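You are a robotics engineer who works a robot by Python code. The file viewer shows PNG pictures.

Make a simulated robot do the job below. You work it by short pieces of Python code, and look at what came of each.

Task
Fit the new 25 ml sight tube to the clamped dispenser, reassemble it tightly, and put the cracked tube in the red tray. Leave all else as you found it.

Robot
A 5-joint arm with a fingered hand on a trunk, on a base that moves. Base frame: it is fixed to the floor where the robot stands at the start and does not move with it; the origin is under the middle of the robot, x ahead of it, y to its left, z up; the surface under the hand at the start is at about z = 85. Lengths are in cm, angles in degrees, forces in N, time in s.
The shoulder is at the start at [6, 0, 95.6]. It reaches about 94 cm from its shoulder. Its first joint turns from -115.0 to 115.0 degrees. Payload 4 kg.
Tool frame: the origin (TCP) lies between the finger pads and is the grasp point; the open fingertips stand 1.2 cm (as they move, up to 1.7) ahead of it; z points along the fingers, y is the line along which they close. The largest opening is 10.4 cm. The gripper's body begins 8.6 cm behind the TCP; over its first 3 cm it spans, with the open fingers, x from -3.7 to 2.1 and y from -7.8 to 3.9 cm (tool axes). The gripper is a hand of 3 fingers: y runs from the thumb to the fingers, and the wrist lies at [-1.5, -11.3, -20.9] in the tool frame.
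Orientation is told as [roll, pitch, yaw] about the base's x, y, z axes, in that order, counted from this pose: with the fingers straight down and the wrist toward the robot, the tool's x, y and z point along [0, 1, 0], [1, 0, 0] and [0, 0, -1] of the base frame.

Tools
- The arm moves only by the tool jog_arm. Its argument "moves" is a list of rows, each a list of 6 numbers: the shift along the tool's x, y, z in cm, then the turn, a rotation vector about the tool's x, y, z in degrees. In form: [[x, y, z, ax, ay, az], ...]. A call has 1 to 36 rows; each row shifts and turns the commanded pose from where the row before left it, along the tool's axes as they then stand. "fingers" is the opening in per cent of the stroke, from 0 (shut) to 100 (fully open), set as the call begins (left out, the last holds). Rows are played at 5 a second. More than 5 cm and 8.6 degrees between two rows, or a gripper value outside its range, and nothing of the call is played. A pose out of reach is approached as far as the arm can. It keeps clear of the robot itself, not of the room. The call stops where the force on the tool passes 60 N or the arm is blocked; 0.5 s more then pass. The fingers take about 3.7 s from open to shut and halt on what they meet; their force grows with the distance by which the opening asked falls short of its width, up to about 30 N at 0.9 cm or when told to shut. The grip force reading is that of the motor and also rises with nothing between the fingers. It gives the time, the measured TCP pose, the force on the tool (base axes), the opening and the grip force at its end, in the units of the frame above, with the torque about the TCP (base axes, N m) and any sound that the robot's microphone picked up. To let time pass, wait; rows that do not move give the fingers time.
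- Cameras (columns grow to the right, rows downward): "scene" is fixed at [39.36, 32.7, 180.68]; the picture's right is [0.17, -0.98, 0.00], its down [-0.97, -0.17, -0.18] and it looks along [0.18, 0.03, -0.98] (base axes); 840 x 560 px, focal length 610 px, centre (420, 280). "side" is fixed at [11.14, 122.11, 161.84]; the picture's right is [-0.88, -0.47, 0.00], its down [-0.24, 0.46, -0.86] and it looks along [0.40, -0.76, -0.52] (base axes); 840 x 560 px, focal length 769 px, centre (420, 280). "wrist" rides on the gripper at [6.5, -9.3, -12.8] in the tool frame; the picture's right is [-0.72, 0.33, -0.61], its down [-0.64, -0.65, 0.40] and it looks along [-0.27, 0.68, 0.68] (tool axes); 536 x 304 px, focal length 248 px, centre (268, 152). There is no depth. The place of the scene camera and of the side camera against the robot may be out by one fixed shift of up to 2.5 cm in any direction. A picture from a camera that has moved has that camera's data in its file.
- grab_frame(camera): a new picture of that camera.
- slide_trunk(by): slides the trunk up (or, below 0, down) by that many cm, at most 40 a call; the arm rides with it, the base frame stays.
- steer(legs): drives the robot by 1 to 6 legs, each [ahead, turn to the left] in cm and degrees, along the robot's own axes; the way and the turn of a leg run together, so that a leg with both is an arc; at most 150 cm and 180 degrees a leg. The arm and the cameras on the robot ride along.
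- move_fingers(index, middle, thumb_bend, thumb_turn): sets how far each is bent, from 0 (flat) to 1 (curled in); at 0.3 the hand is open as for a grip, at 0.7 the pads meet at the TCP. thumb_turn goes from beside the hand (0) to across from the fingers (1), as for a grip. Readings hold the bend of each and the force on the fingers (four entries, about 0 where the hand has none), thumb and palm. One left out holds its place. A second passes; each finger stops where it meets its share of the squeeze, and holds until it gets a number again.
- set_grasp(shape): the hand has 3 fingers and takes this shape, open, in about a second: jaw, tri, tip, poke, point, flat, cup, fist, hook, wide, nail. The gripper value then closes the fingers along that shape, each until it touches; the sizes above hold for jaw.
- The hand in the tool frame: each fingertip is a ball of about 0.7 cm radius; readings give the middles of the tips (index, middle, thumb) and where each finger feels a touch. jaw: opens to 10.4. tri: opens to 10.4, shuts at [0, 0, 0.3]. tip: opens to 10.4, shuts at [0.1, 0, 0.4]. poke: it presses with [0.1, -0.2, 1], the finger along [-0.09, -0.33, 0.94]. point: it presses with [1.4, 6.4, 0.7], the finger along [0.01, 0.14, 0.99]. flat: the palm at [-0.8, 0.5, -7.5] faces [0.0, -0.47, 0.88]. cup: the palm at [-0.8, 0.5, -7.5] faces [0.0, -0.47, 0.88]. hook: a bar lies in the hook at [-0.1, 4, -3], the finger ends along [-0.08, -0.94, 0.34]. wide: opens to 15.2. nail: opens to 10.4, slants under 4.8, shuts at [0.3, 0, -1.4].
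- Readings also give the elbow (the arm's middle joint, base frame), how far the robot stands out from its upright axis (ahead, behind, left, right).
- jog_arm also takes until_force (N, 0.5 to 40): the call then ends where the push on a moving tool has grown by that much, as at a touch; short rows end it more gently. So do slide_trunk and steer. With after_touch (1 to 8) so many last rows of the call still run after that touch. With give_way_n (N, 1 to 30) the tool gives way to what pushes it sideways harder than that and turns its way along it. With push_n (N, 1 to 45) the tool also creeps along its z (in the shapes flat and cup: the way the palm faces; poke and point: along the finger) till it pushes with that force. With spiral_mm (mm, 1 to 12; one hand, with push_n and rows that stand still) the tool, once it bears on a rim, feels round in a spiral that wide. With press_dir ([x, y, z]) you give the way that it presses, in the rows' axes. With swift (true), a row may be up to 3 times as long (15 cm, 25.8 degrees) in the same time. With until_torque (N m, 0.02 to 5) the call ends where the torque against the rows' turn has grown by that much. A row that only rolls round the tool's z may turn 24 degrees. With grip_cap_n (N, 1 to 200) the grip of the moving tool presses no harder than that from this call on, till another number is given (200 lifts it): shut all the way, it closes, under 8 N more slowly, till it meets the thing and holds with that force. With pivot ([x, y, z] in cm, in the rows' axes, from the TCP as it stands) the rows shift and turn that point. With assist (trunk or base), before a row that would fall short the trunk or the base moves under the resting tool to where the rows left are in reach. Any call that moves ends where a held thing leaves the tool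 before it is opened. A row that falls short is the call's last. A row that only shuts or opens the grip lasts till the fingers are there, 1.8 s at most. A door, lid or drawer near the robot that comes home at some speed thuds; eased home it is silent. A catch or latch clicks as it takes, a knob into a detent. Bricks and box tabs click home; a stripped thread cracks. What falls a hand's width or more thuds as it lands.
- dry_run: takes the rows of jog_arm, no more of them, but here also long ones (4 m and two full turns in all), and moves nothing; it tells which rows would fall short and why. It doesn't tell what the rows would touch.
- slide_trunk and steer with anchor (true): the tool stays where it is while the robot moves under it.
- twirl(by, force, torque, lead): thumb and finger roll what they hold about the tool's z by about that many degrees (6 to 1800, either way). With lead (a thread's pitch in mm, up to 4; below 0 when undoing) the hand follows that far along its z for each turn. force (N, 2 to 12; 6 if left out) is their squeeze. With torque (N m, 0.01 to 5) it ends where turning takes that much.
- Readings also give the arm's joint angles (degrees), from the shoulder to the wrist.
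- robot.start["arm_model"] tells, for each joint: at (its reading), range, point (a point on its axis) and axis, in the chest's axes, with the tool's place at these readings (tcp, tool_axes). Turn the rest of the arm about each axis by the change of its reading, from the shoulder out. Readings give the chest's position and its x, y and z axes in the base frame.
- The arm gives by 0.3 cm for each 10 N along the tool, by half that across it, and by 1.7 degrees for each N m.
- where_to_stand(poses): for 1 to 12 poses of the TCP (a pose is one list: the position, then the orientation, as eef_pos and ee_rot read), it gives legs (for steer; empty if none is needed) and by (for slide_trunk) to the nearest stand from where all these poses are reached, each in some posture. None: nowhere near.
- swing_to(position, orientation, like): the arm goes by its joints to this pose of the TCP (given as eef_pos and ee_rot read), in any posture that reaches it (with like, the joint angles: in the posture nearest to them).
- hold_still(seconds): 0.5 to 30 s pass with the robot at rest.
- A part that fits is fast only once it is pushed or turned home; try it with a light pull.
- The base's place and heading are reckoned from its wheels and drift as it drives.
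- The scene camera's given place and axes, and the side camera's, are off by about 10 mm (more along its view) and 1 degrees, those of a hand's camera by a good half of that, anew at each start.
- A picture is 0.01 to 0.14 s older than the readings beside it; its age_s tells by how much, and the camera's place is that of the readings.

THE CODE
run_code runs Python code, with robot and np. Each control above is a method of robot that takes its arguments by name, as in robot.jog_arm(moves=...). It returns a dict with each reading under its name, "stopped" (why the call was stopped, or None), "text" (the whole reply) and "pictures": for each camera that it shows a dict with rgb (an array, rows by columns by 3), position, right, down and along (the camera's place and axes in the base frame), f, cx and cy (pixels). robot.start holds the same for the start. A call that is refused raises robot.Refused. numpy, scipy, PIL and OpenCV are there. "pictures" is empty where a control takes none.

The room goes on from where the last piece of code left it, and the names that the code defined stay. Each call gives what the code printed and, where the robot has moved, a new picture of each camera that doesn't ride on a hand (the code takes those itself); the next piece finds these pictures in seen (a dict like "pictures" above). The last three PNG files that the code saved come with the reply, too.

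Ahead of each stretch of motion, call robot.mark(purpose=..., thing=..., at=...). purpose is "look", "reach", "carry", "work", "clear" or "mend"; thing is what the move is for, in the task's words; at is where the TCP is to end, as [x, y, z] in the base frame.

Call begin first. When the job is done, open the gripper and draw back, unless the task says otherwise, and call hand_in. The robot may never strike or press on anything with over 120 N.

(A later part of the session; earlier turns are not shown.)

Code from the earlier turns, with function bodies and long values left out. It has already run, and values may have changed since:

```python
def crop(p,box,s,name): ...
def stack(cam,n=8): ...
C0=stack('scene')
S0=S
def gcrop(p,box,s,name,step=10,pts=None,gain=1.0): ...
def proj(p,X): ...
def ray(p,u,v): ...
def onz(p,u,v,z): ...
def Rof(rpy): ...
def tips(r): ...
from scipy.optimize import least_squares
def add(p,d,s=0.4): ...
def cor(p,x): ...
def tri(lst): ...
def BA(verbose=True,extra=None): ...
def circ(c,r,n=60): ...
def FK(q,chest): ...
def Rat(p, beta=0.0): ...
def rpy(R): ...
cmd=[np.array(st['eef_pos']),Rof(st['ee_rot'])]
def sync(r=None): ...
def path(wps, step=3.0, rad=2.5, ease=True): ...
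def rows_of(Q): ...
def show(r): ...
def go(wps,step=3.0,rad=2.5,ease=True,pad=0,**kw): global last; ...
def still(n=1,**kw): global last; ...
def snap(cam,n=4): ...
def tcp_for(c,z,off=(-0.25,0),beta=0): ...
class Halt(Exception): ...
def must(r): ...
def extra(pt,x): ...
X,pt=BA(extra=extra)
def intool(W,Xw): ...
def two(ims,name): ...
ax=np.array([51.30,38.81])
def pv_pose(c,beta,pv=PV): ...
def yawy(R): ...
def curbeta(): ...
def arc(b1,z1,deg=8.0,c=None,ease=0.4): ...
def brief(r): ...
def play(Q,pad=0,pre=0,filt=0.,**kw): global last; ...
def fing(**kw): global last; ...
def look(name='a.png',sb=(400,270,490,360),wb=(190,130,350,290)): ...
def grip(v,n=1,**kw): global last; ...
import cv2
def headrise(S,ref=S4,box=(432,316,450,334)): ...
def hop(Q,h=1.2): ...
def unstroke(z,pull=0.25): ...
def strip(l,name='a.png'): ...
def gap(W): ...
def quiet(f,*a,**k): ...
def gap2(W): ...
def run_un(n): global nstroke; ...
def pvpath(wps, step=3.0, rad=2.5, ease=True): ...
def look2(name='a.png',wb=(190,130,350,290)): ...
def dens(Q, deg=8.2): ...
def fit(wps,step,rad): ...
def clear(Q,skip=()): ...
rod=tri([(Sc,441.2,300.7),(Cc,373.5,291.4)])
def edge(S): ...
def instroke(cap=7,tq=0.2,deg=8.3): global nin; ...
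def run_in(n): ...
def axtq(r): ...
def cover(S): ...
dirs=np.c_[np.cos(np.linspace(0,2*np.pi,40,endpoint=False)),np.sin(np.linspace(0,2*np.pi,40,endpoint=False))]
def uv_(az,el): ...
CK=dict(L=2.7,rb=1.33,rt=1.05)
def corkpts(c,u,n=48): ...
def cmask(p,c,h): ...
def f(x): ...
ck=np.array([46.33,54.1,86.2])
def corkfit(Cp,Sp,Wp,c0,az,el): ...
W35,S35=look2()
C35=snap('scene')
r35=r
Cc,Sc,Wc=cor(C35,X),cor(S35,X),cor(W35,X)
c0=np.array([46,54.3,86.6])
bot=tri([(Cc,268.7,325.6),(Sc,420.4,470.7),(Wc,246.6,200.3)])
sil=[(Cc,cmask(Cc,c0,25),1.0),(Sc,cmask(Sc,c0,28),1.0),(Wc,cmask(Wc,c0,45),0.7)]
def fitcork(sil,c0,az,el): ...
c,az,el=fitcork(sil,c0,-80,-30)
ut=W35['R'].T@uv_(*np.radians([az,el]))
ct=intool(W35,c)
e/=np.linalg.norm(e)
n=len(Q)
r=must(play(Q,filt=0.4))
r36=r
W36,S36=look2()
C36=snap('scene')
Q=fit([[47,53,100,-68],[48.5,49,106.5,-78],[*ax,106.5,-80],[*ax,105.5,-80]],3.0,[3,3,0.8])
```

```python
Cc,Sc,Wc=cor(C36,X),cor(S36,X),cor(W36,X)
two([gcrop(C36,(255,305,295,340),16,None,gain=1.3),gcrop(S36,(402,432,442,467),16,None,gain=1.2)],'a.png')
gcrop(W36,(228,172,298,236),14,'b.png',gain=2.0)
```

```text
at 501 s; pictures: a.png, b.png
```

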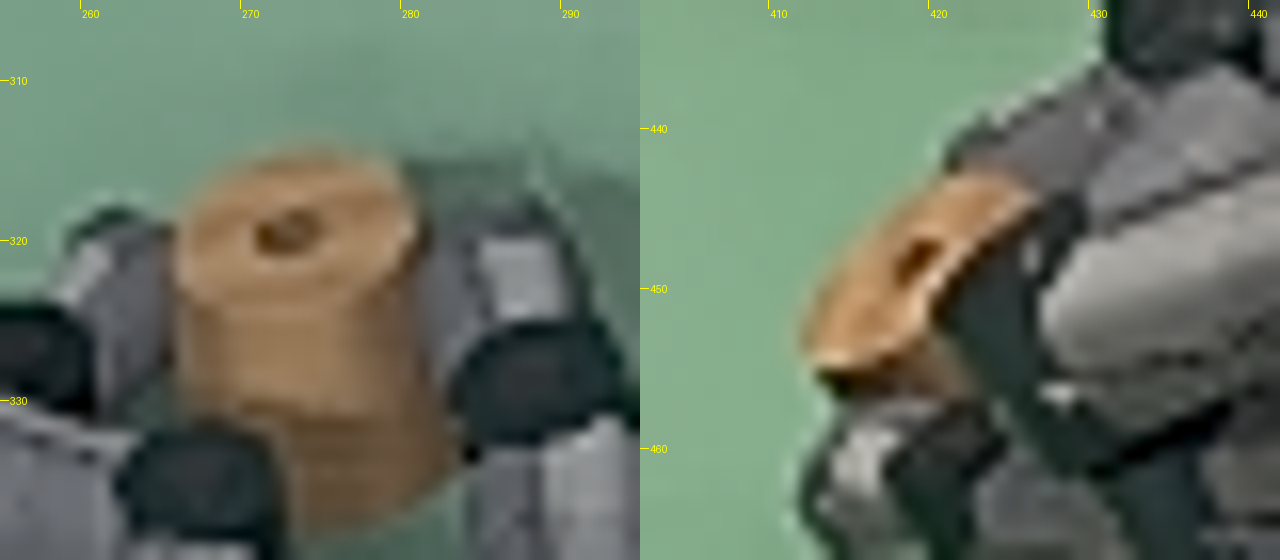

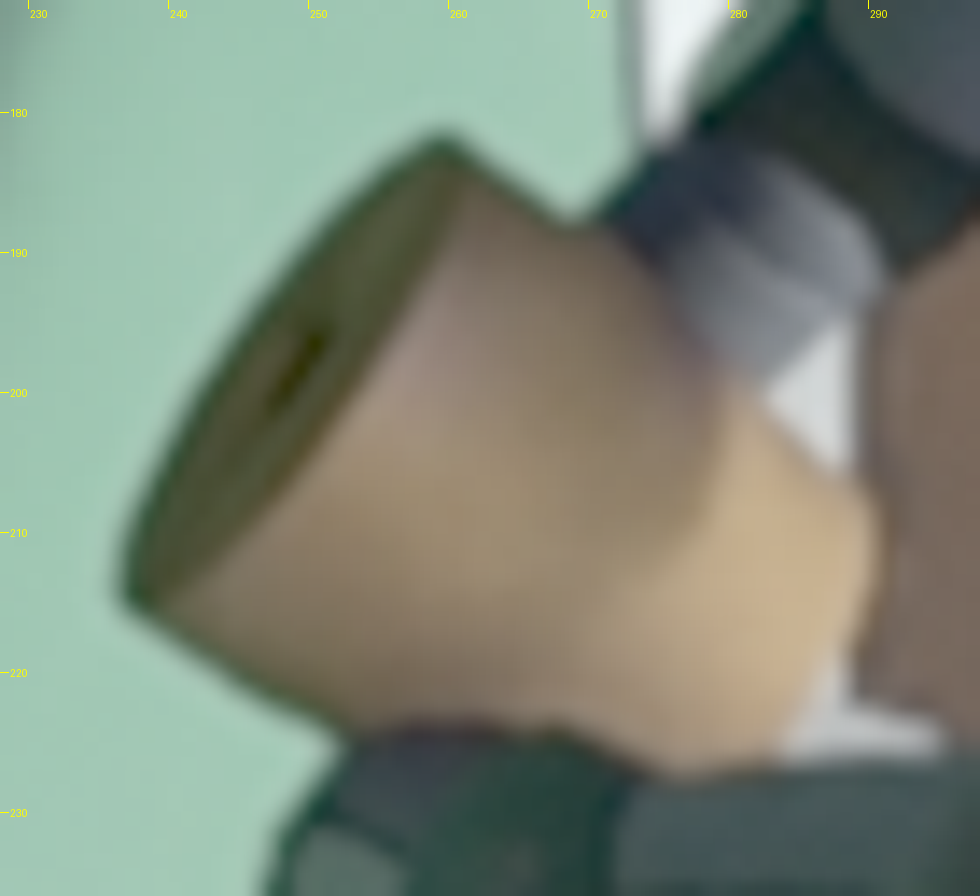

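```python
Lc=2.7
def ringpts(c,u,r,n=360):
    e1=np.cross(u,[0.3,0.5,0.81]); e1/=np.linalg.norm(e1); e2=np.cross(u,e1); t=np.linspace(0,2*np.pi,n)[:,None]; return c+r*(np.cos(t)*e1+np.sin(t)*e2)
def sdist(poly,pts): return np.array([cv2.pointPolygonTest(np.float32(poly*50),(float(p[0]*50),float(p[1]*50)),True)/50 for p in pts])
rim=np.array([[443,130],[370,180],[300,255],[230,333],[170,425],[125,530],[120,595],[165,600],[240,530],[310,440],[380,345],[440,245],[465,170]])/14+[228,172]
side_=np.array([[500,165],[550,205],[800,440],[860,490],[200,655],[300,720],[660,770],[872,570],[845,660],[790,735]])/14+[228,172]
def f(x):
    u=uv_(x[3],x[4]); b=x[:3]; t=b+Lc*u
    P_=np.vstack([ringpts(b,u,x[5]),ringpts(t,u,x[6])]); H=cv2.convexHull(np.float32(proj(Wc,P_)))[:,0]
    return np.r_[sdist(proj(Wc,ringpts(b,u,x[5])),rim),sdist(H,side_),(proj(Cc,t+x[7:10])-[273,319.4])*2,(proj(Sc,t+x[7:10])-[419.5,448.7])*2,x[7:10]/0.15*0.5,(x[5]-1.35)/0.05*0.5]
s=least_squares(f,[45.5,54,88.4,0.2,0.95,1.35,1.1,0,0,0],diff_step=1e-4,x_scale=0.1,jac='3-point'); print(s.x.round(2),s.fun.round(1))
u=uv_(s.x[3],s.x[4]); ut=W36['R'].T@u; bt=intool(W36,s.x[:3]); print('tool',bt,ut,'beta',np.degrees(np.arctan2(ut[0],-ut[2])),'ytilt',np.degrees(np.arcsin(ut[1])))
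print('top by tri',intool(W36,tri([(Cc,273,319.4),(Sc,419.5,448.7)])),bt+Lc*ut)
e=np.cross([0,1,0],ut); e/=np.linalg.norm(e)
for t in (r36['touch'][0],r36['touch'][2]): d=np.array(t)-bt; print('along',round(d@ut,2),'across',round(d@e,2),'y',round(d@np.cross(ut,e),2))
P_=np.vstack([ringpts(s.x[:3],u,s.x[5],40),ringpts(s.x[:3]+Lc*u,u,s.x[6],40)])
two([gcrop(C36,(255,305,295,340),12,None,gain=1.3,pts=proj(Cc,P_+s.x[7:])),gcrop(S36,(402,432,442,467),12,None,gain=1.2,pts=proj(Sc,P_+s.x[7:])),gcrop(W36,(228,172,298,236),7,None,gain=2,pts=proj(Wc,P_))],'a.png')
```

```text
[ 4.501e+01  5.379e+01  8.811e+01  2.400e-01  9.900e-01  1.380e+00  8.200e-01  3.500e-01 -7.000e-02 -1.500e-01] [ 1.1  1.4  0.8 -0.4 -0.9 -0.9 -0.1  1.2  0.8  0.5 -0.4 -1.1 -1.   0.7  0.2 -0.4 -0.8 -0.1 -2.3  2.2 -0.4 -0.7 -0.  -0.1  1.  -0.6 -0.3  1.2 -0.2 -0.5  0.3]
tool [ 1.90568142 -0.22912483  0.35292498] [-0.98736008  0.03573453 -0.15441217] beta -81.1115718014899 ytilt 2.0478739596299977
top by tri [-0.86134362 -0.27546889  0.31843362] [-0.76019079 -0.13264159 -0.06398787]
along 1.82 across 0.37 y 1.05
along 1.81 across 0.19 y -1.25
at 501 s; pictures: a.png
```

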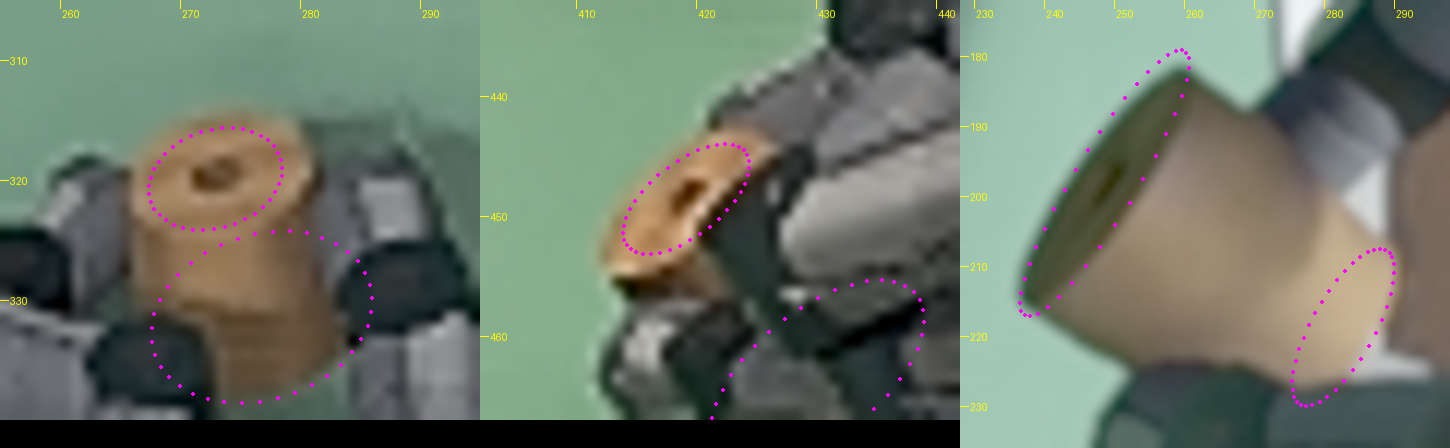

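```python
def face(Wp,e1,e2,minor,rb=1.32):
    Wc=cor(Wp,X); a,b=ray(Wc,*e1),ray(Wc,*e2); d=(a+b)/np.linalg.norm(a+b); m=np.cross(d,a-b); m/=np.linalg.norm(m)
    if m@Wc['right']<0: m=-m
    s_=minor/np.linalg.norm(np.subtract(e1,e2)); u=np.sqrt(1-s_*s_)*m+s_*d
    B=Wc['position']+d*2*rb/np.linalg.norm(a-b); return intool(Wp,B),Wp['R'].T@u
bt,ut=face(W36,(259.8,181.3),(236.6,214.8),9.3); B2=np.degrees(np.arctan2(ut[0],-ut[2])); print(bt,ut,B2,np.degrees(np.arcsin(ut[1])),bt+Lc*ut)
def curbeta(): return np.degrees(np.arctan2(cmd[1][2,0],-cmd[1][2,2]))
B2=float(np.clip(B2,-87,-80))
def tcp_cork(c,beta): return np.r_[pv_pose(c,beta,bt)[0],beta]
def fitT(wps,step,rad):
    while True:
        Q=path(wps,step,rad); R_=np.array(rows_of(Q)[0])
        if np.linalg.norm(R_[:,3:],axis=1).max()<8.5 and np.linalg.norm(R_[:,:3],axis=1).max()<4.9: return Q
        step*=0.95
Q=fitT([tcp_cork([47,53,99],-72),tcp_cork([48.5,49,105.2],B2+2),tcp_cork([*ax,105.2],B2),tcp_cork([*ax,104.1],B2)],2.8,[3,3,0.8]); print(len(Q),clear(Q))
t=robot.dry_run(moves=rows_of(Q)[0])['text']; print(t)
if not t.startswith('every'): raise Halt(t)
r=must(play(Q,filt=0.4,pad=1)); r37=r
W37,S37=look(sb=(415,270,475,330),wb=(200,155,300,240)); C37=snap('scene')
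gcrop(C37,(350,265,395,310),16,'b.png',gain=1.2)
```

```text
[1.74283518 0.04020342 0.77481816] [-0.99467053 -0.00382947 -0.10303337] -84.08608412999365 -0.2194127218165457 [-0.94277525  0.02986387  0.49662806]
14 {'rod': (2.86, 11), 'cup': (8.73, 7), 'post': (11.08, 11), 't35': (13.75, 0), 'old': (25.36, 11), 'drum': (26.09, 0), 'new': (6.3, 11), 'head': (4.12, 11)}
every row is in reach
fingertips at the last pose, as now bent (base frame): [[50.7, 40.2, 105.9], [45.0, 37.9, 107.3], [50.9, 36.8, 105.9]]
  err [-0.25  0.09 -0.07] [-0.2 -0.1  0.3]
| 504.1 None p [50.47, 38.79, 105.84] [-84.2, 0.2, 97.3] F [0.8, -0.3, -0.6] M [0.0, -0.01, 0.02] w 1.84 ff [4.3, 0.1, 0.0, 0.0, 4.4, 0.0] tips [[-0.02, 1.33, 0.45], [-0.87, -0.32, -5.73], [0.03, -2.01, 0.32]] touch [[0.09, 0.91, 0.44], None, [0.06, -1.33, 0.35]] heard None
at 504 s; pictures: scene, side, a.png, b.png
```

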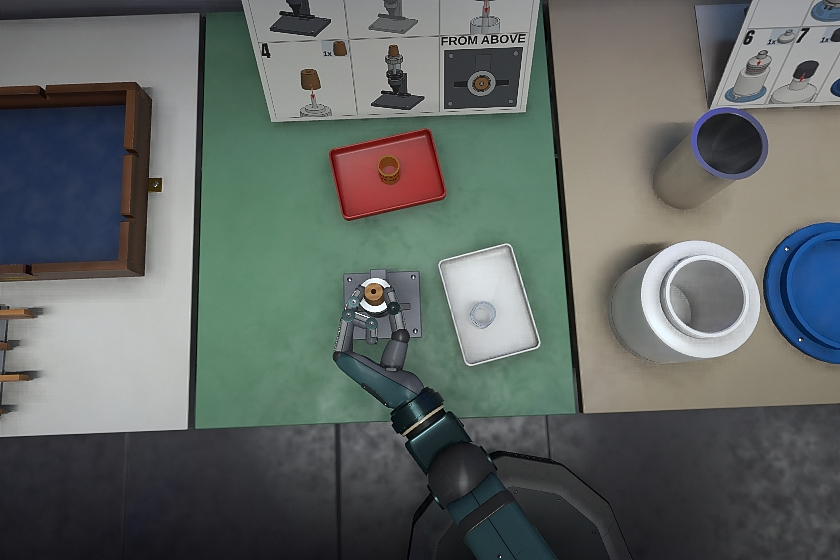

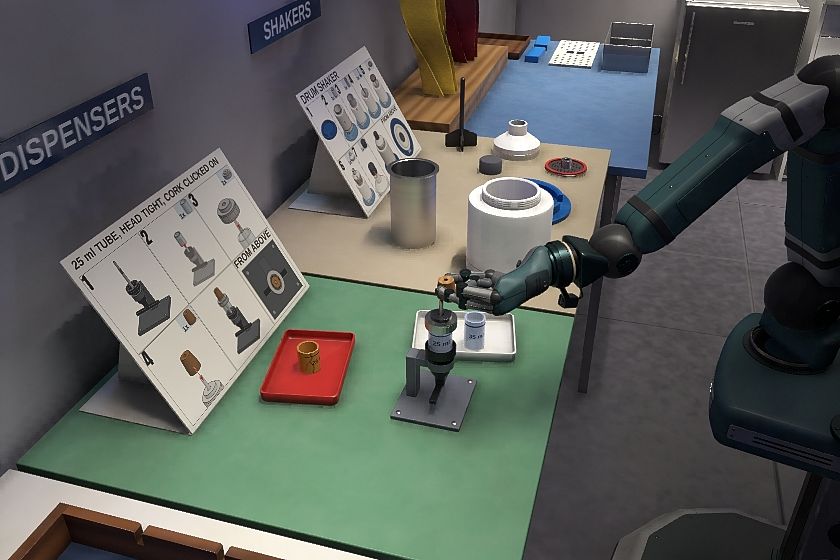

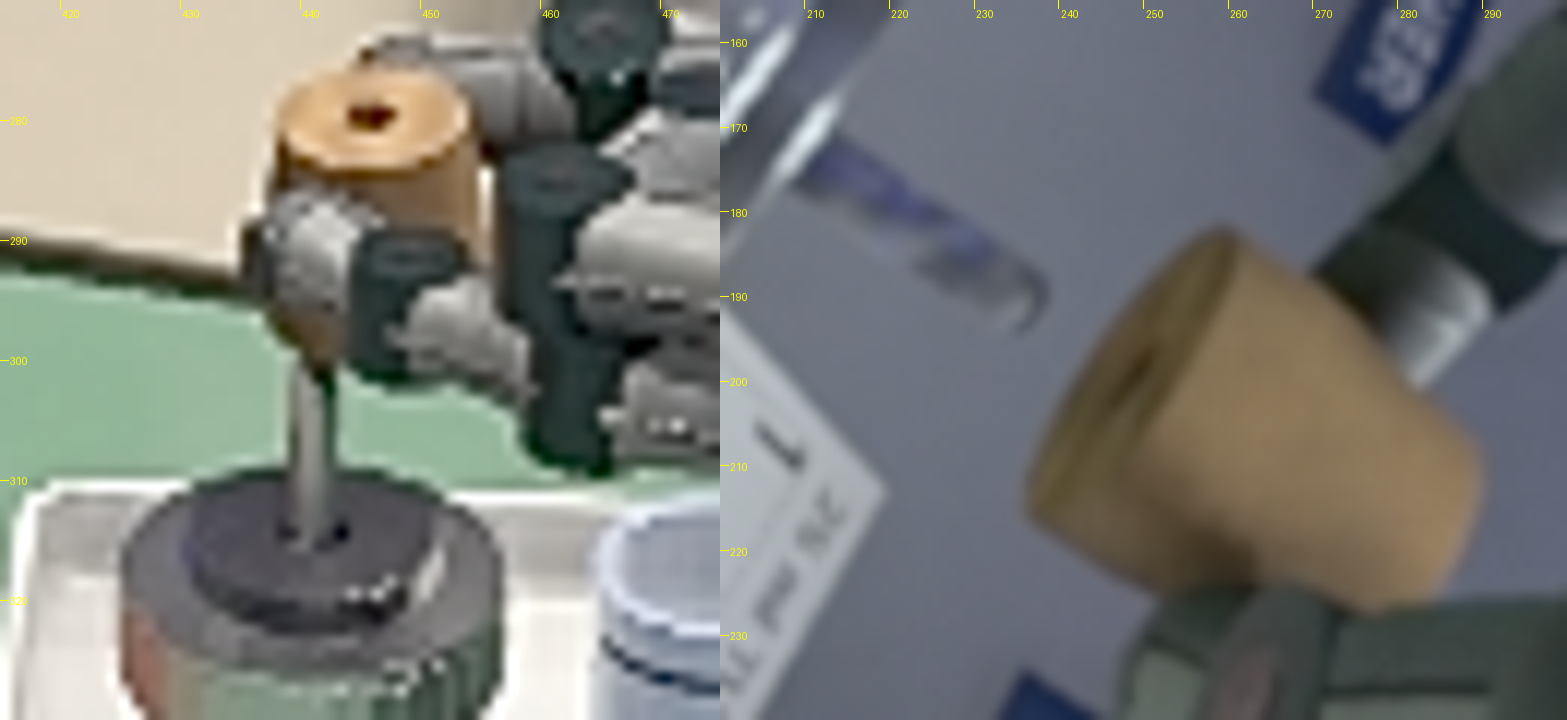

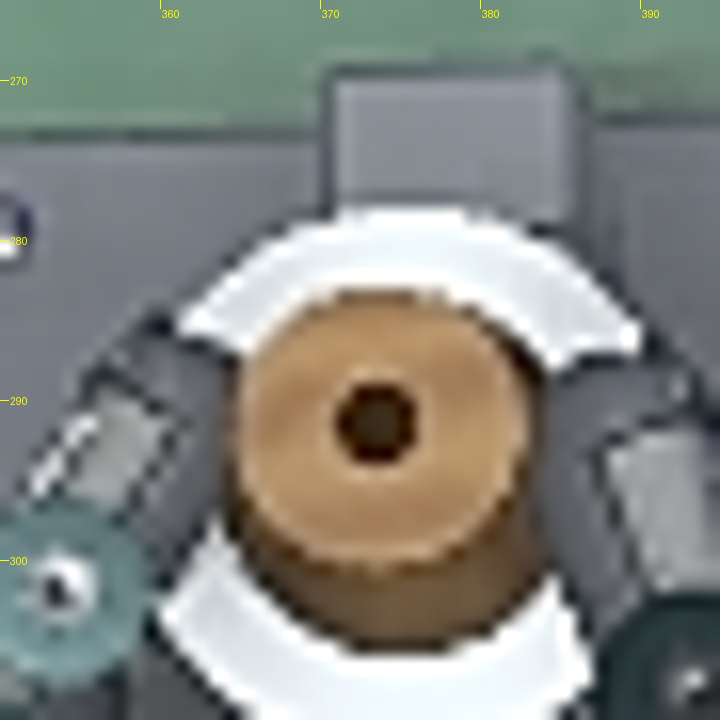

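```python
Cc,Sc,Wc=cor(C37,X),cor(S37,X),cor(W37,X)
top=tri([(Sc,446.0,279.8),(Cc,373.5,291.4)]); print('top',top,'rod',rod)
print('rod in wrist',proj(Wc,rod),proj(Wc,[*rod[:2],101.3]))
bot=onz(Cc,374.9,295.5,top[2]-2.72); print('bottom by scene',bot,proj(Wc,bot),proj(Sc,bot),'top in wrist',proj(Wc,top))
b2,u2=face(W37,(259.6,181.4),(236.3,215.6),8.6); print(W37['R']@u2,W37['eef']+W37['R']@b2)
P_=np.vstack([circ(top,1.12,40),circ(top-[0,0,2.72],1.34,40),rod]); P0=np.vstack([circ([*rod[:2],103.72],1.12,40),circ([*rod[:2],101],1.34,40)])
two([gcrop(C37,(355,275,393,312),14,None,gain=1.2,pts=proj(Cc,P_)),gcrop(C0,(355,275,393,312),14,None,gain=1.2,pts=proj(Cc,P0)),gcrop(S37,(428,268,465,305),14,None,gain=1.5,pts=proj(Sc,P_))],'a.png')
gcrop(W37,(205,165,298,236),11,'b.png',gain=1.6,pts=proj(Wc,P_))
```

```text
top [ 50.80494042  38.5078905  106.59033051] rod [ 51.33705384  38.84424399 103.20903698]
rod in wrist [237.14520904 189.48674138] [213.74041153 173.04113596]
bottom by scene [ 50.77113284  38.52319201 103.87033051] [247.87118399 194.65196513] [445.68616241 296.58060381] top in wrist [279.68978009 217.70590354]
[-0.02509515 -0.01365924  0.99959175] [ 50.89583348  38.39620768 104.02412264]
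at 504 s; pictures: a.png, b.png
```

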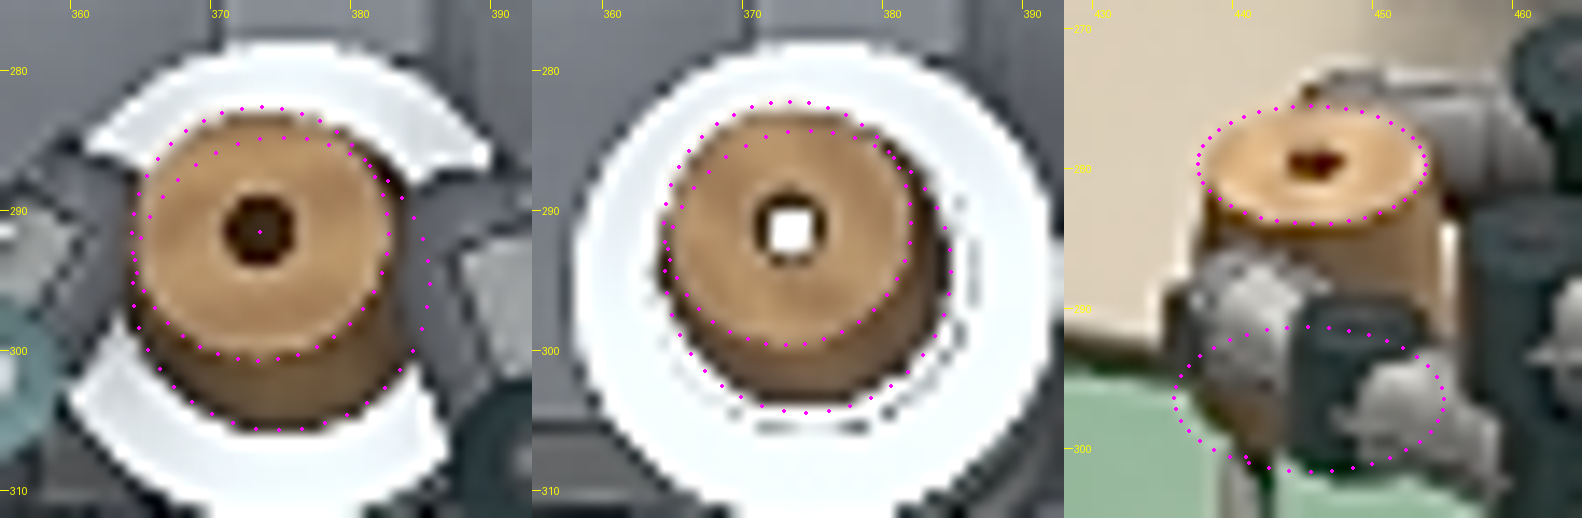

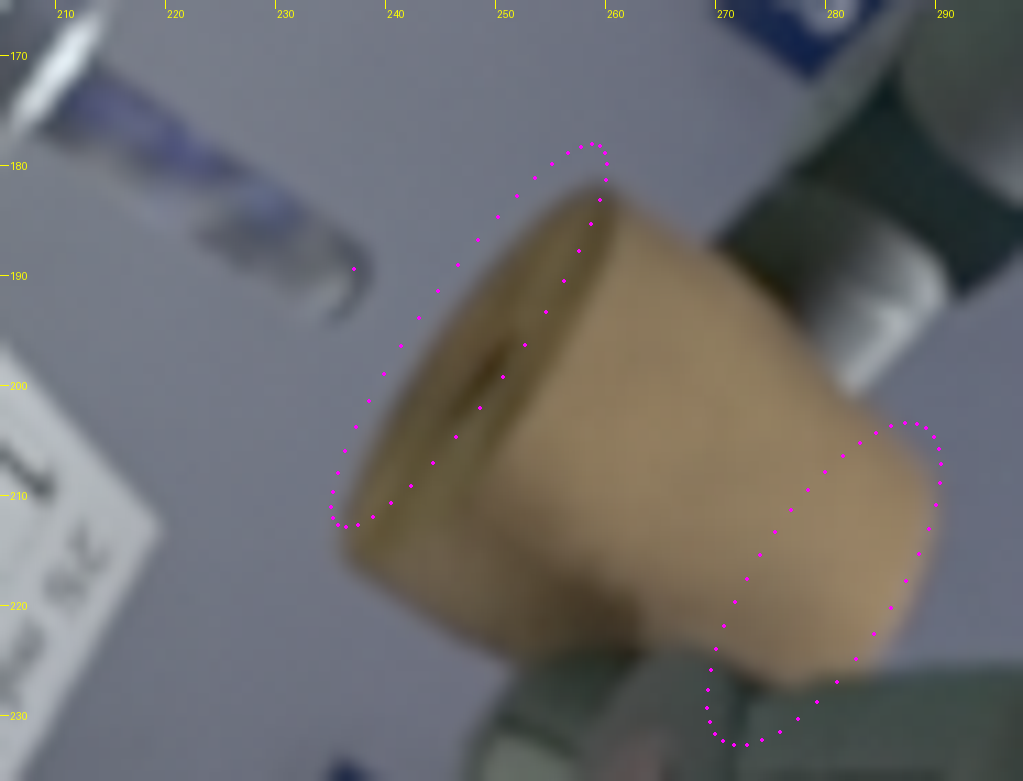

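```python
B2=curbeta(); p=cmd[0]+[0.5,0.37,-0.4]
r=must(play(path([np.r_[p,B2]],step=0.35),pad=1)); r38=r
W38,S38,C38=snap('wrist'),snap('side'),snap('scene')
Cc,Sc,Wc=cor(C38,X),cor(S38,X),cor(W38,X)
zt=top[2]+r38['eef_pos'][2]-r37['eef_pos'][2]
P_=np.vstack([circ([*rod[:2],zt],1.12,40),circ([*rod[:2],zt-2.72],1.34,40),[*rod[:2],zt]])
two([gcrop(C38,(355,270,393,307),18,None,gain=1.2,pts=proj(Cc,P_)),gcrop(S38,(423,270,460,307),18,None,gain=1.5,pts=proj(Sc,P_))],'a.png')
gcrop(W38,(205,165,298,236),11,'b.png',gain=1.6,pts=proj(Wc,np.vstack([P_,[[*rod[:2],z] for z in np.arange(101.2,104,0.25)]])))
```

```text
err [-0.14 -0.02 -0.06] [-0.1 -0.2  0.1]
| 505.1 None p [50.98, 39.08, 105.42] [-84.3, 0.1, 97.1] F [-0.7, -0.1, 0.1] M [0.02, -0.01, 0.0] w 1.84 ff [4.3, 0.1, 0.0, 0.0, 4.3, 0.0] tips [[-0.02, 1.33, 0.45], [-0.87, -0.32, -5.73], [0.03, -2.01, 0.32]] touch [[0.12, 0.94, 0.41], None, [0.14, -1.45, 0.24]] heard None
at 505 s; pictures: scene, side, a.png, b.png
```

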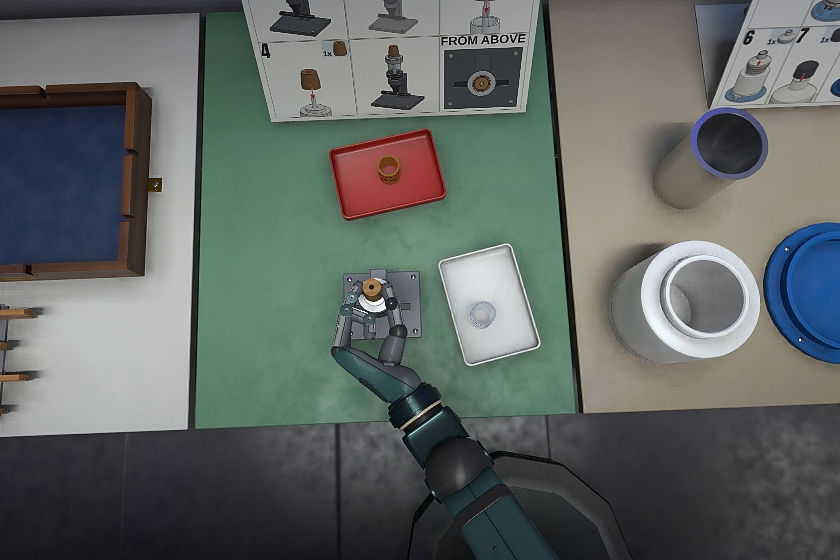

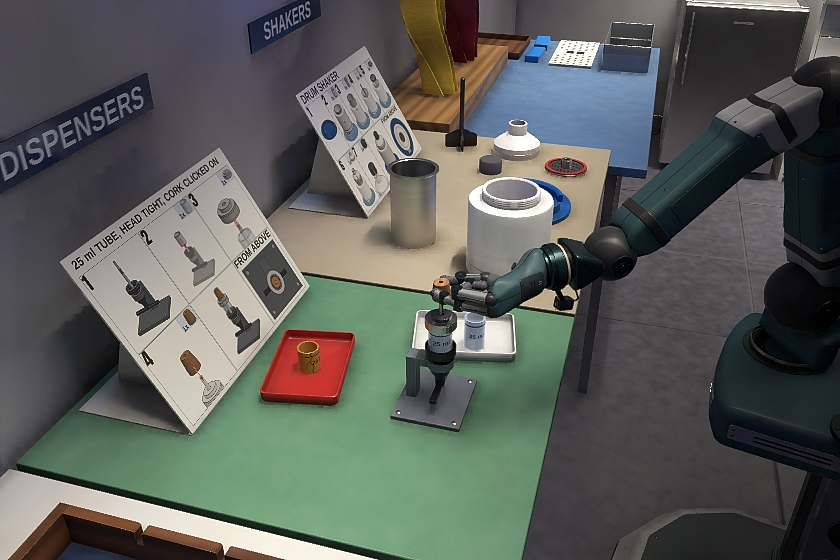

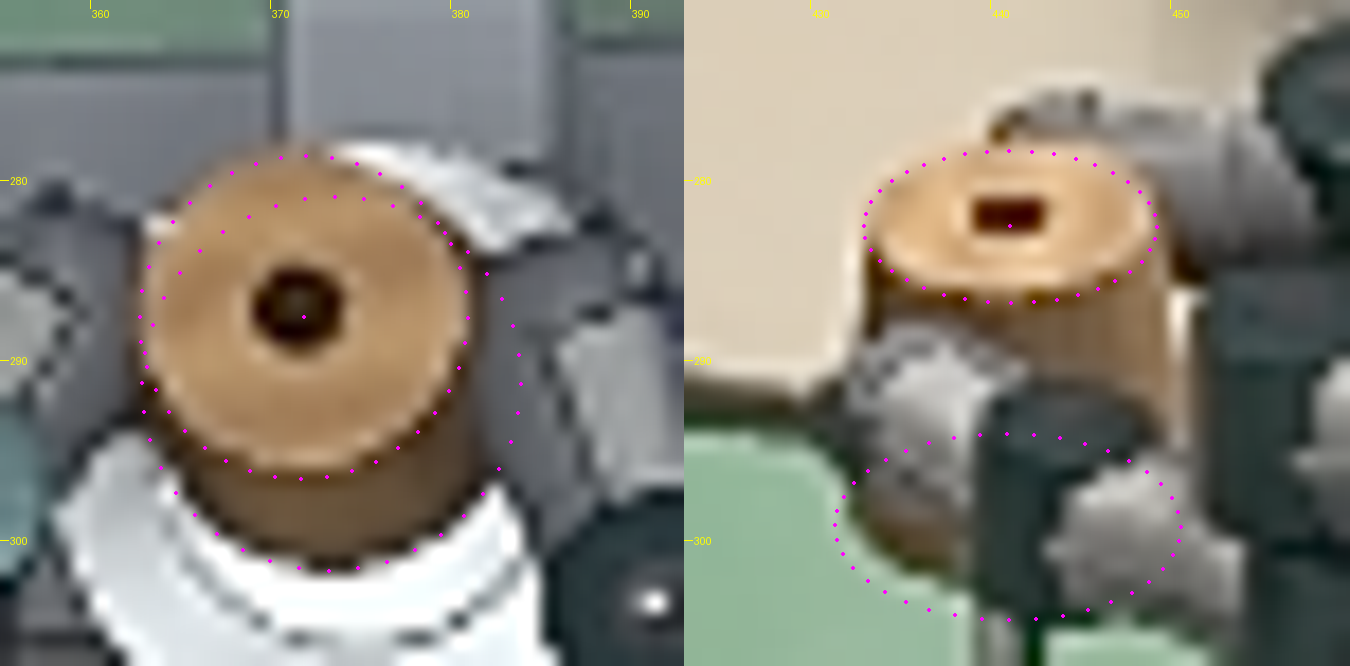

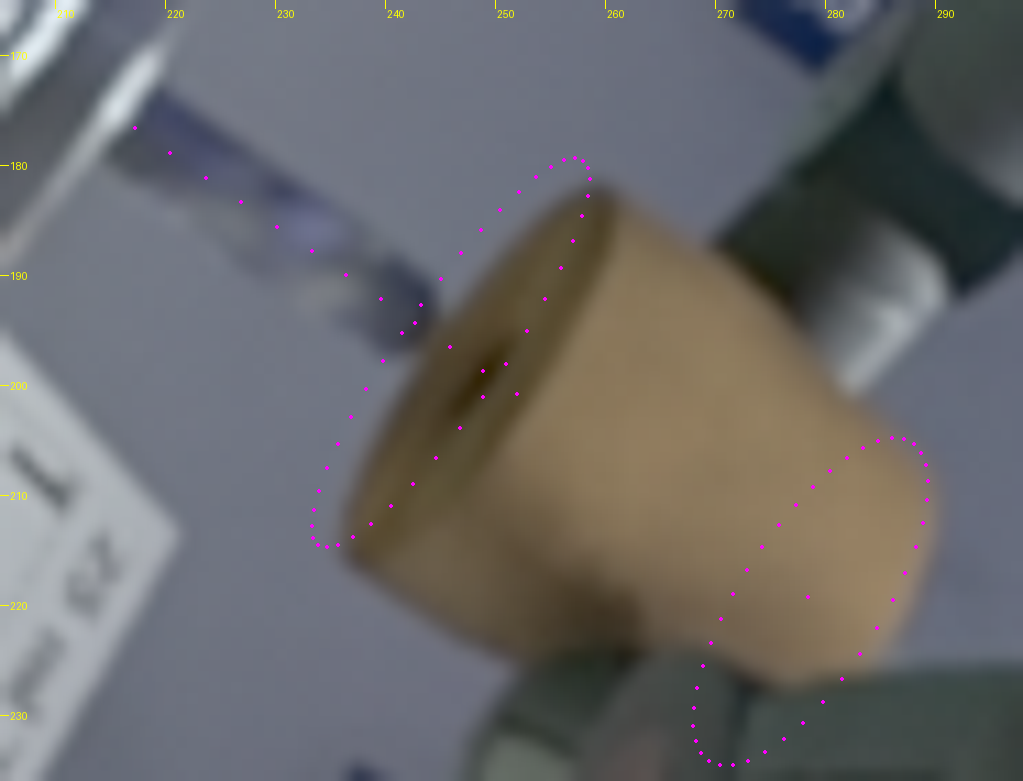

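```python
p=cmd[0]+[0,0,-2.7]
r=play(path([np.r_[p,B2]],step=0.2,ease=False),until_force=3.5); r39=r
def corklook():
    W,S,C=snap('wrist'),snap('side'),snap('scene')
    two([gcrop(C,(352,272,398,318),12,None,gain=1.2),gcrop(S,(418,280,464,326),12,None,gain=1.4),gcrop(S0,(418,280,464,326),12,None,gain=1.4)],'a.png')
    gcrop(W,(205,150,305,250),9,'b.png',gain=1.6); return W,S,C
W39,S39,C39=corklook()
```

```text
err [-0.03  0.05  0.23] [ 0.  -0.3  0.1]
| 508.2 None p [51.09, 39.15, 103.01] [-84.4, 0.0, 97.1] F [-0.7, 1.3, 1.7] M [0.01, 0.02, -0.01] w 1.81 ff [4.9, 0.0, 0.0, 0.1, 4.1, 0.1] tips [[0.05, 1.37, 0.42], [-0.87, -0.32, -5.73], [0.03, -2.01, 0.32]] touch [[0.16, 0.87, 0.4], None, [0.06, -1.37, 0.35]] heard None
at 508 s; pictures: scene, side, a.png, b.png
```

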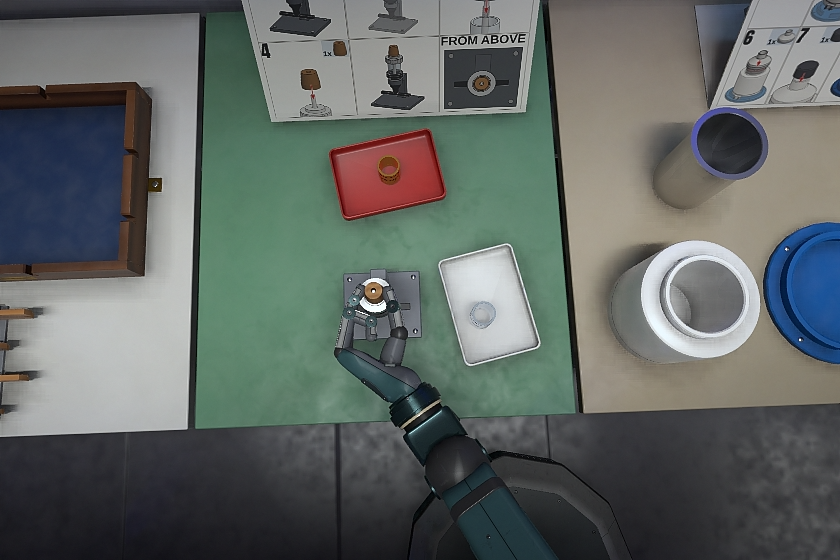

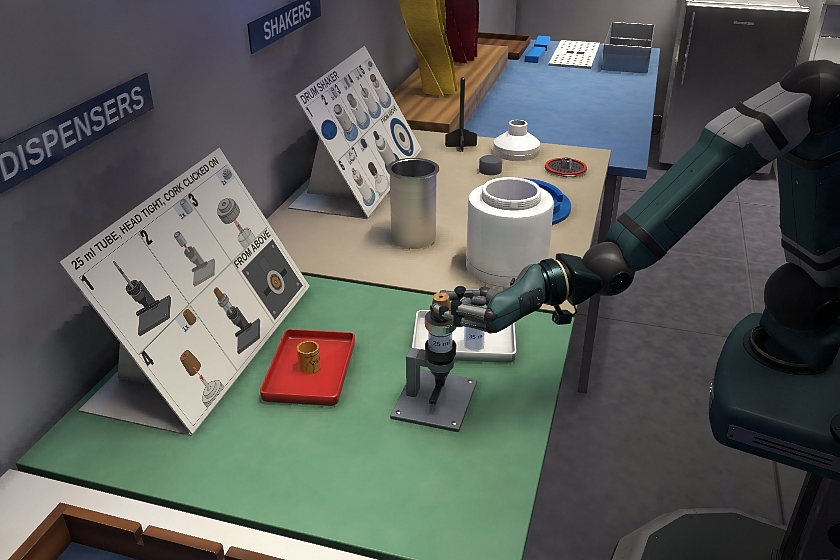

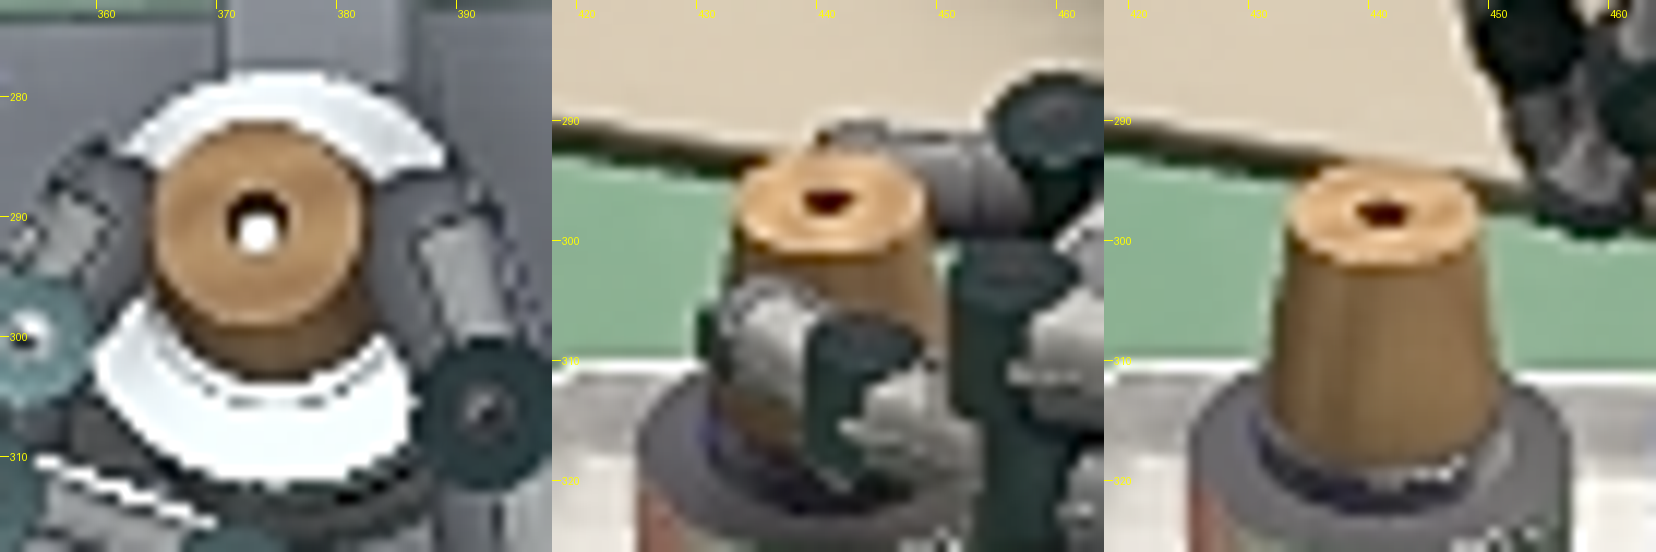

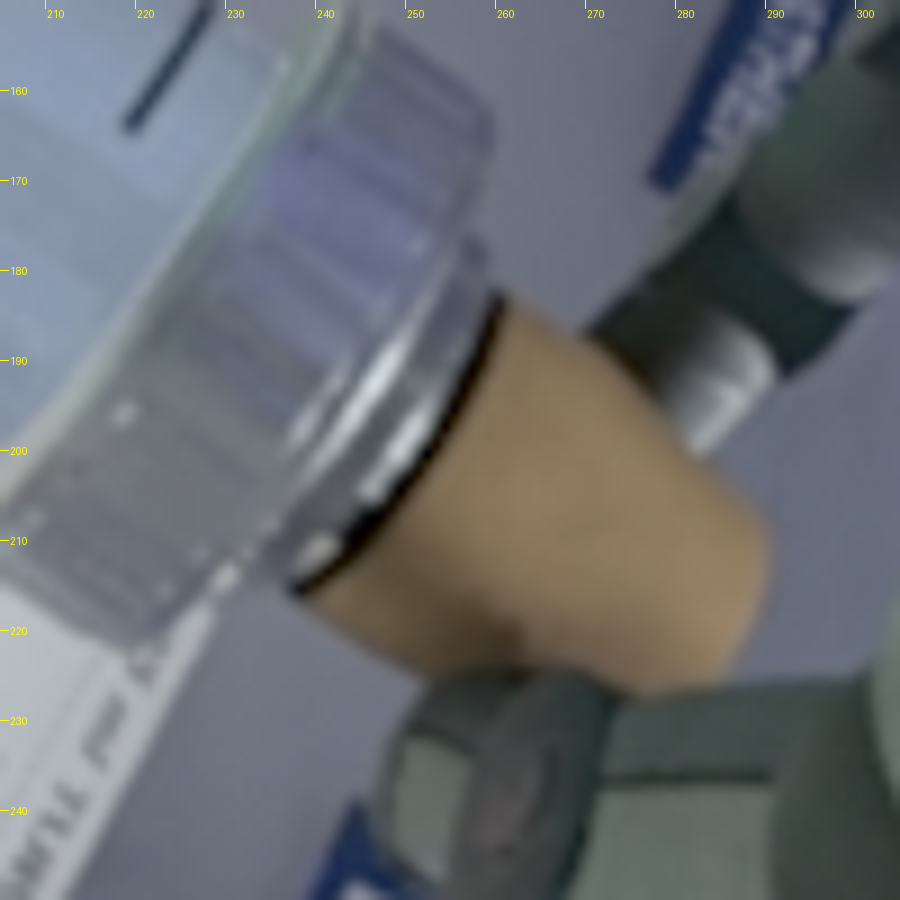

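```python
robot.mark(purpose='work',thing='cork: press it home till it clicks',at=[float(cmd[0][0]),float(cmd[0][1]),102.4])
p=cmd[0]+[-0.03,0.03,-0.6]
r=play(path([np.r_[p,B2]],step=0.12,ease=False),pre=2,pad=2,grip_cap_n=18,until_force=22); r40=r; print(r['text'])
W40,S40,C40=corklook()
```

```text
err [-0.08 -0.03  0.59] [ 0.4 -0.4  0.2]
| 510.4 None p [51.01, 39.1, 102.77] [-84.6, -0.3, 97.3] F [0.6, -1.67, 10.66] M [0.05, -0.04, 0.02] w 1.53 ff [16.3, 0.0, 0.0, 0.0, 17.9, 0.0] tips [[-0.02, 1.29, 0.4], [-0.78, -0.13, -5.92], [-0.23, -1.92, 0.29]] touch [[0.12, 0.88, 0.37], None, [-0.09, -1.42, 0.3]] heard snap
clock: 510.4
eef_pos: [51.01, 39.1, 102.77]
ee_rot: [-84.6, -0.3, 97.3]
ft_force: [0.6, -2.2, 9.3]
mean force: [0.6, -1.67, 10.66]
moment: [0.05, -0.04, 0.02]
width: 1.53
gripper_force: 17.5
shape: tip
bend: [0.65, 1.0, 0.62, 1.0]
finger forces: [16.3, 0.0, 0.0, 0.0, 17.9, 0.0]
fingertips: [[-0.02, 1.29, 0.4], [-0.78, -0.13, -5.92], [-0.23, -1.92, 0.29]]
touch: [[0.12, 0.88, 0.37], -, [-0.09, -1.42, 0.3]]
joint angles: [-44.4, 8.3, 0.0, 126.9, 0.0, -40.9, -86.6]
elbow: [11.97, 5.84, 128.46]
joints allow a turn about the tool's z of: [0.0, 0.0]
trunk travel left (down, up): [-46.9, 52.1]
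robot x, y, heading: [-0.38, -0.05, 0.1]
stands out: [52.6, 28.6, 42.7, 32.6]
chest position: [-0.04, -0.12, 95.64]
chest axes: [[1.0, -0.0002, 0.0006], [0.0002, 1.0, 0.0006], [-0.0006, -0.0006, 1.0]]
heard: snap
at 510 s; pictures: scene, side, a.png, b.png
```

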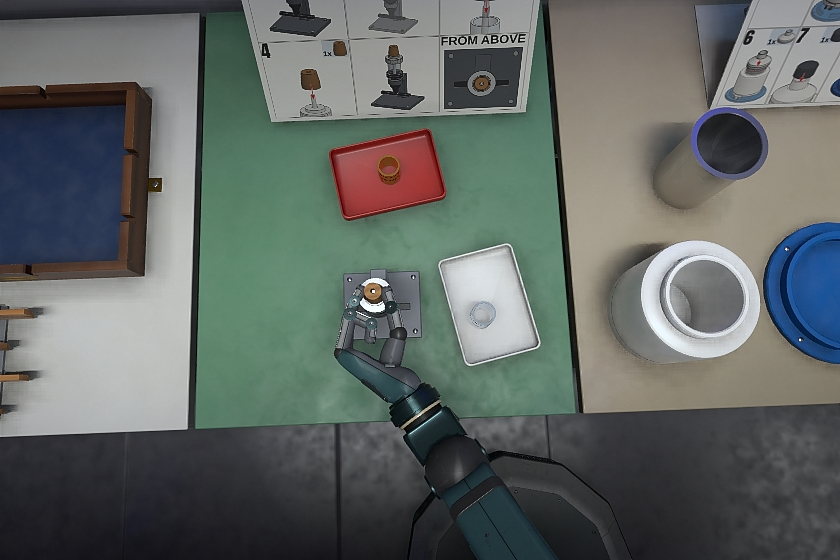

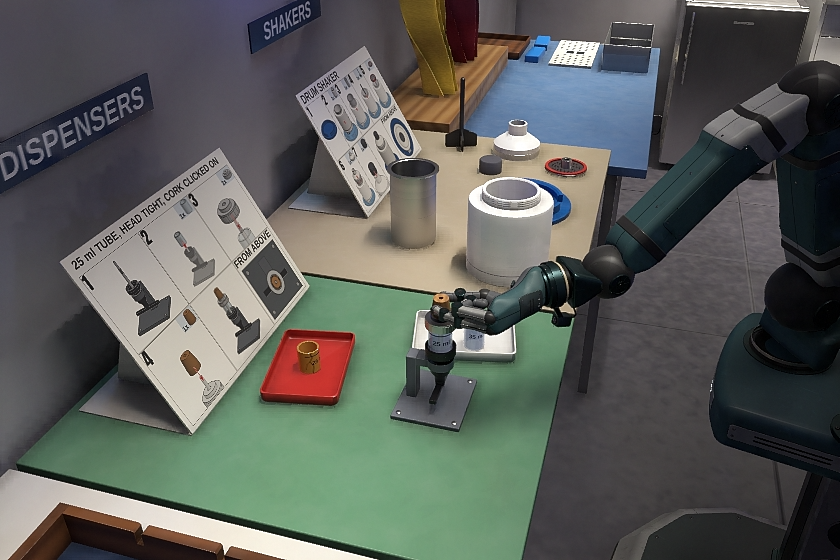

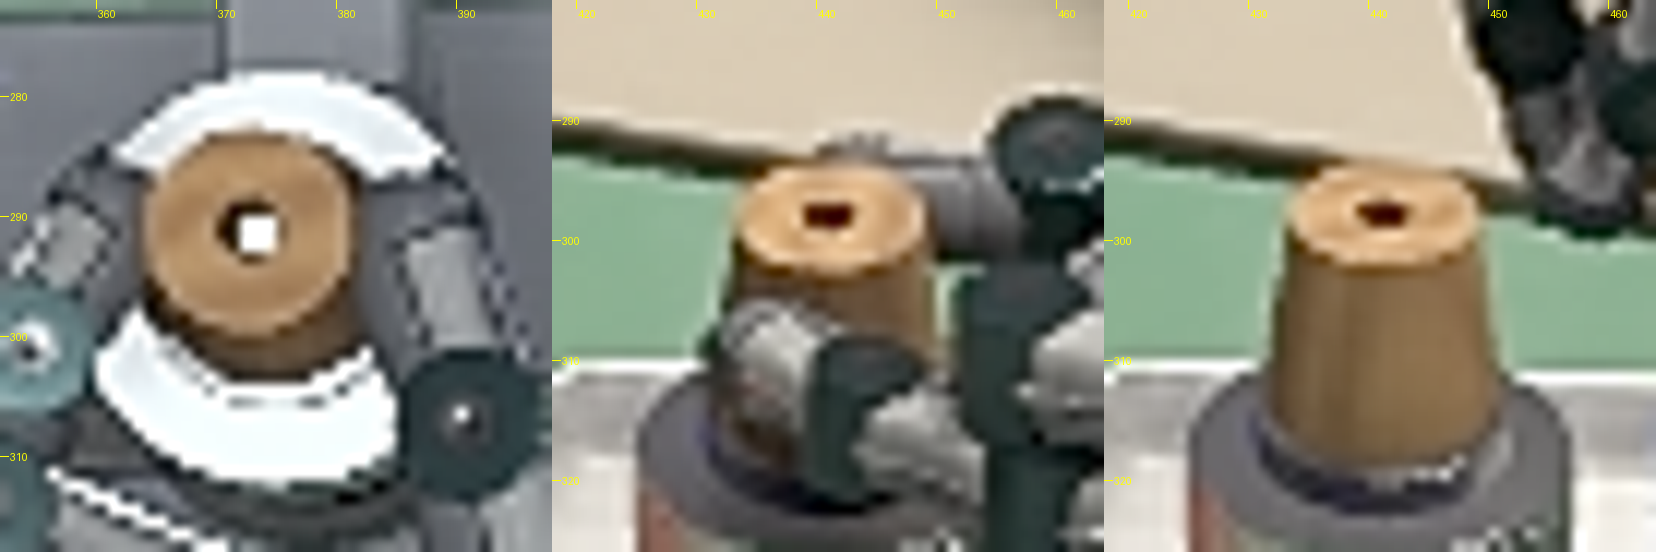

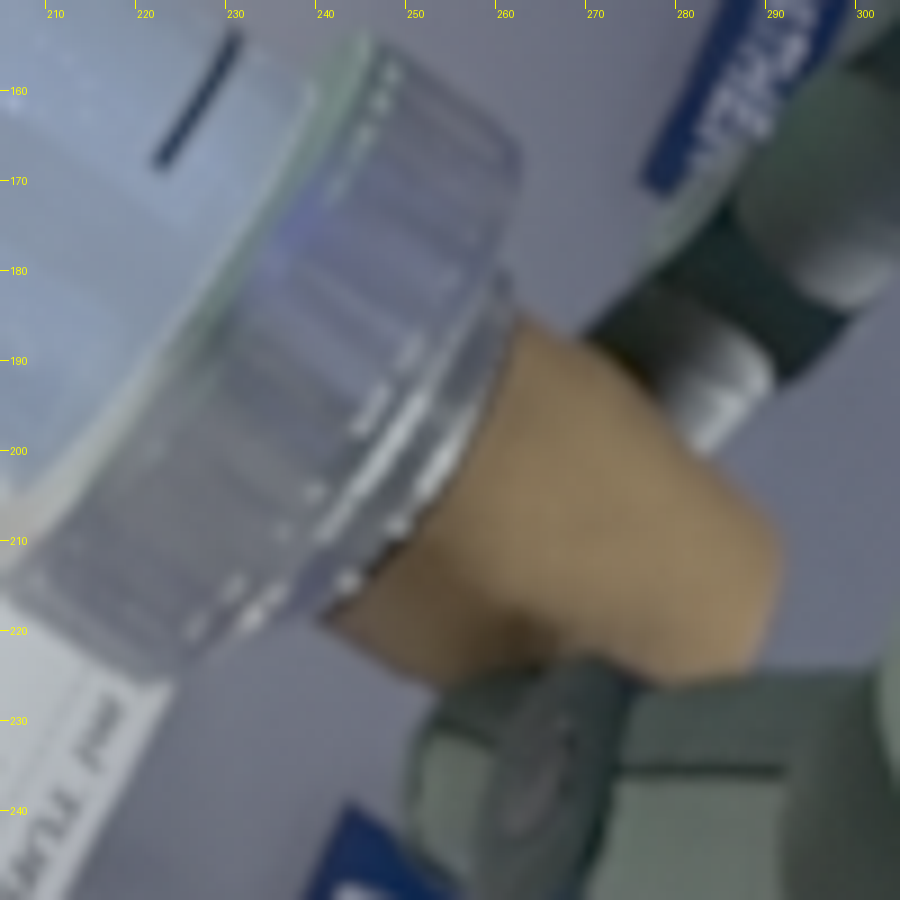

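```python
robot.mark(purpose='work',thing='cork: light pull to check that it holds',at=[float(cmd[0][0]),float(cmd[0][1]),102.95])
p=cmd[0]+[0,-0.03,0.76]
r=play(path([np.r_[p,B2]],step=0.19,ease=False),pad=3,grip_cap_n=4); r41=r
W41,S41,C41=corklook()
```

```text
err [-0.09  0.04  0.04] [-0.1 -0.1  0.2]
| 512.1 None p [51.0, 39.14, 102.98] [-84.2, 0.1, 97.3] F [-0.4, 0.06, 0.65] M [-0.02, -0.01, -0.02] w 1.66 ff [4.0, 0.0, 0.0, 0.0, 4.2, 0.0] tips [[0.14, 1.44, 0.44], [-0.83, -0.35, -5.59], [0.14, -1.95, 0.3]] touch [[0.16, 0.94, 0.43], None, [0.17, -1.4, 0.32]] heard None
at 512 s; pictures: scene, side, a.png, b.png
```

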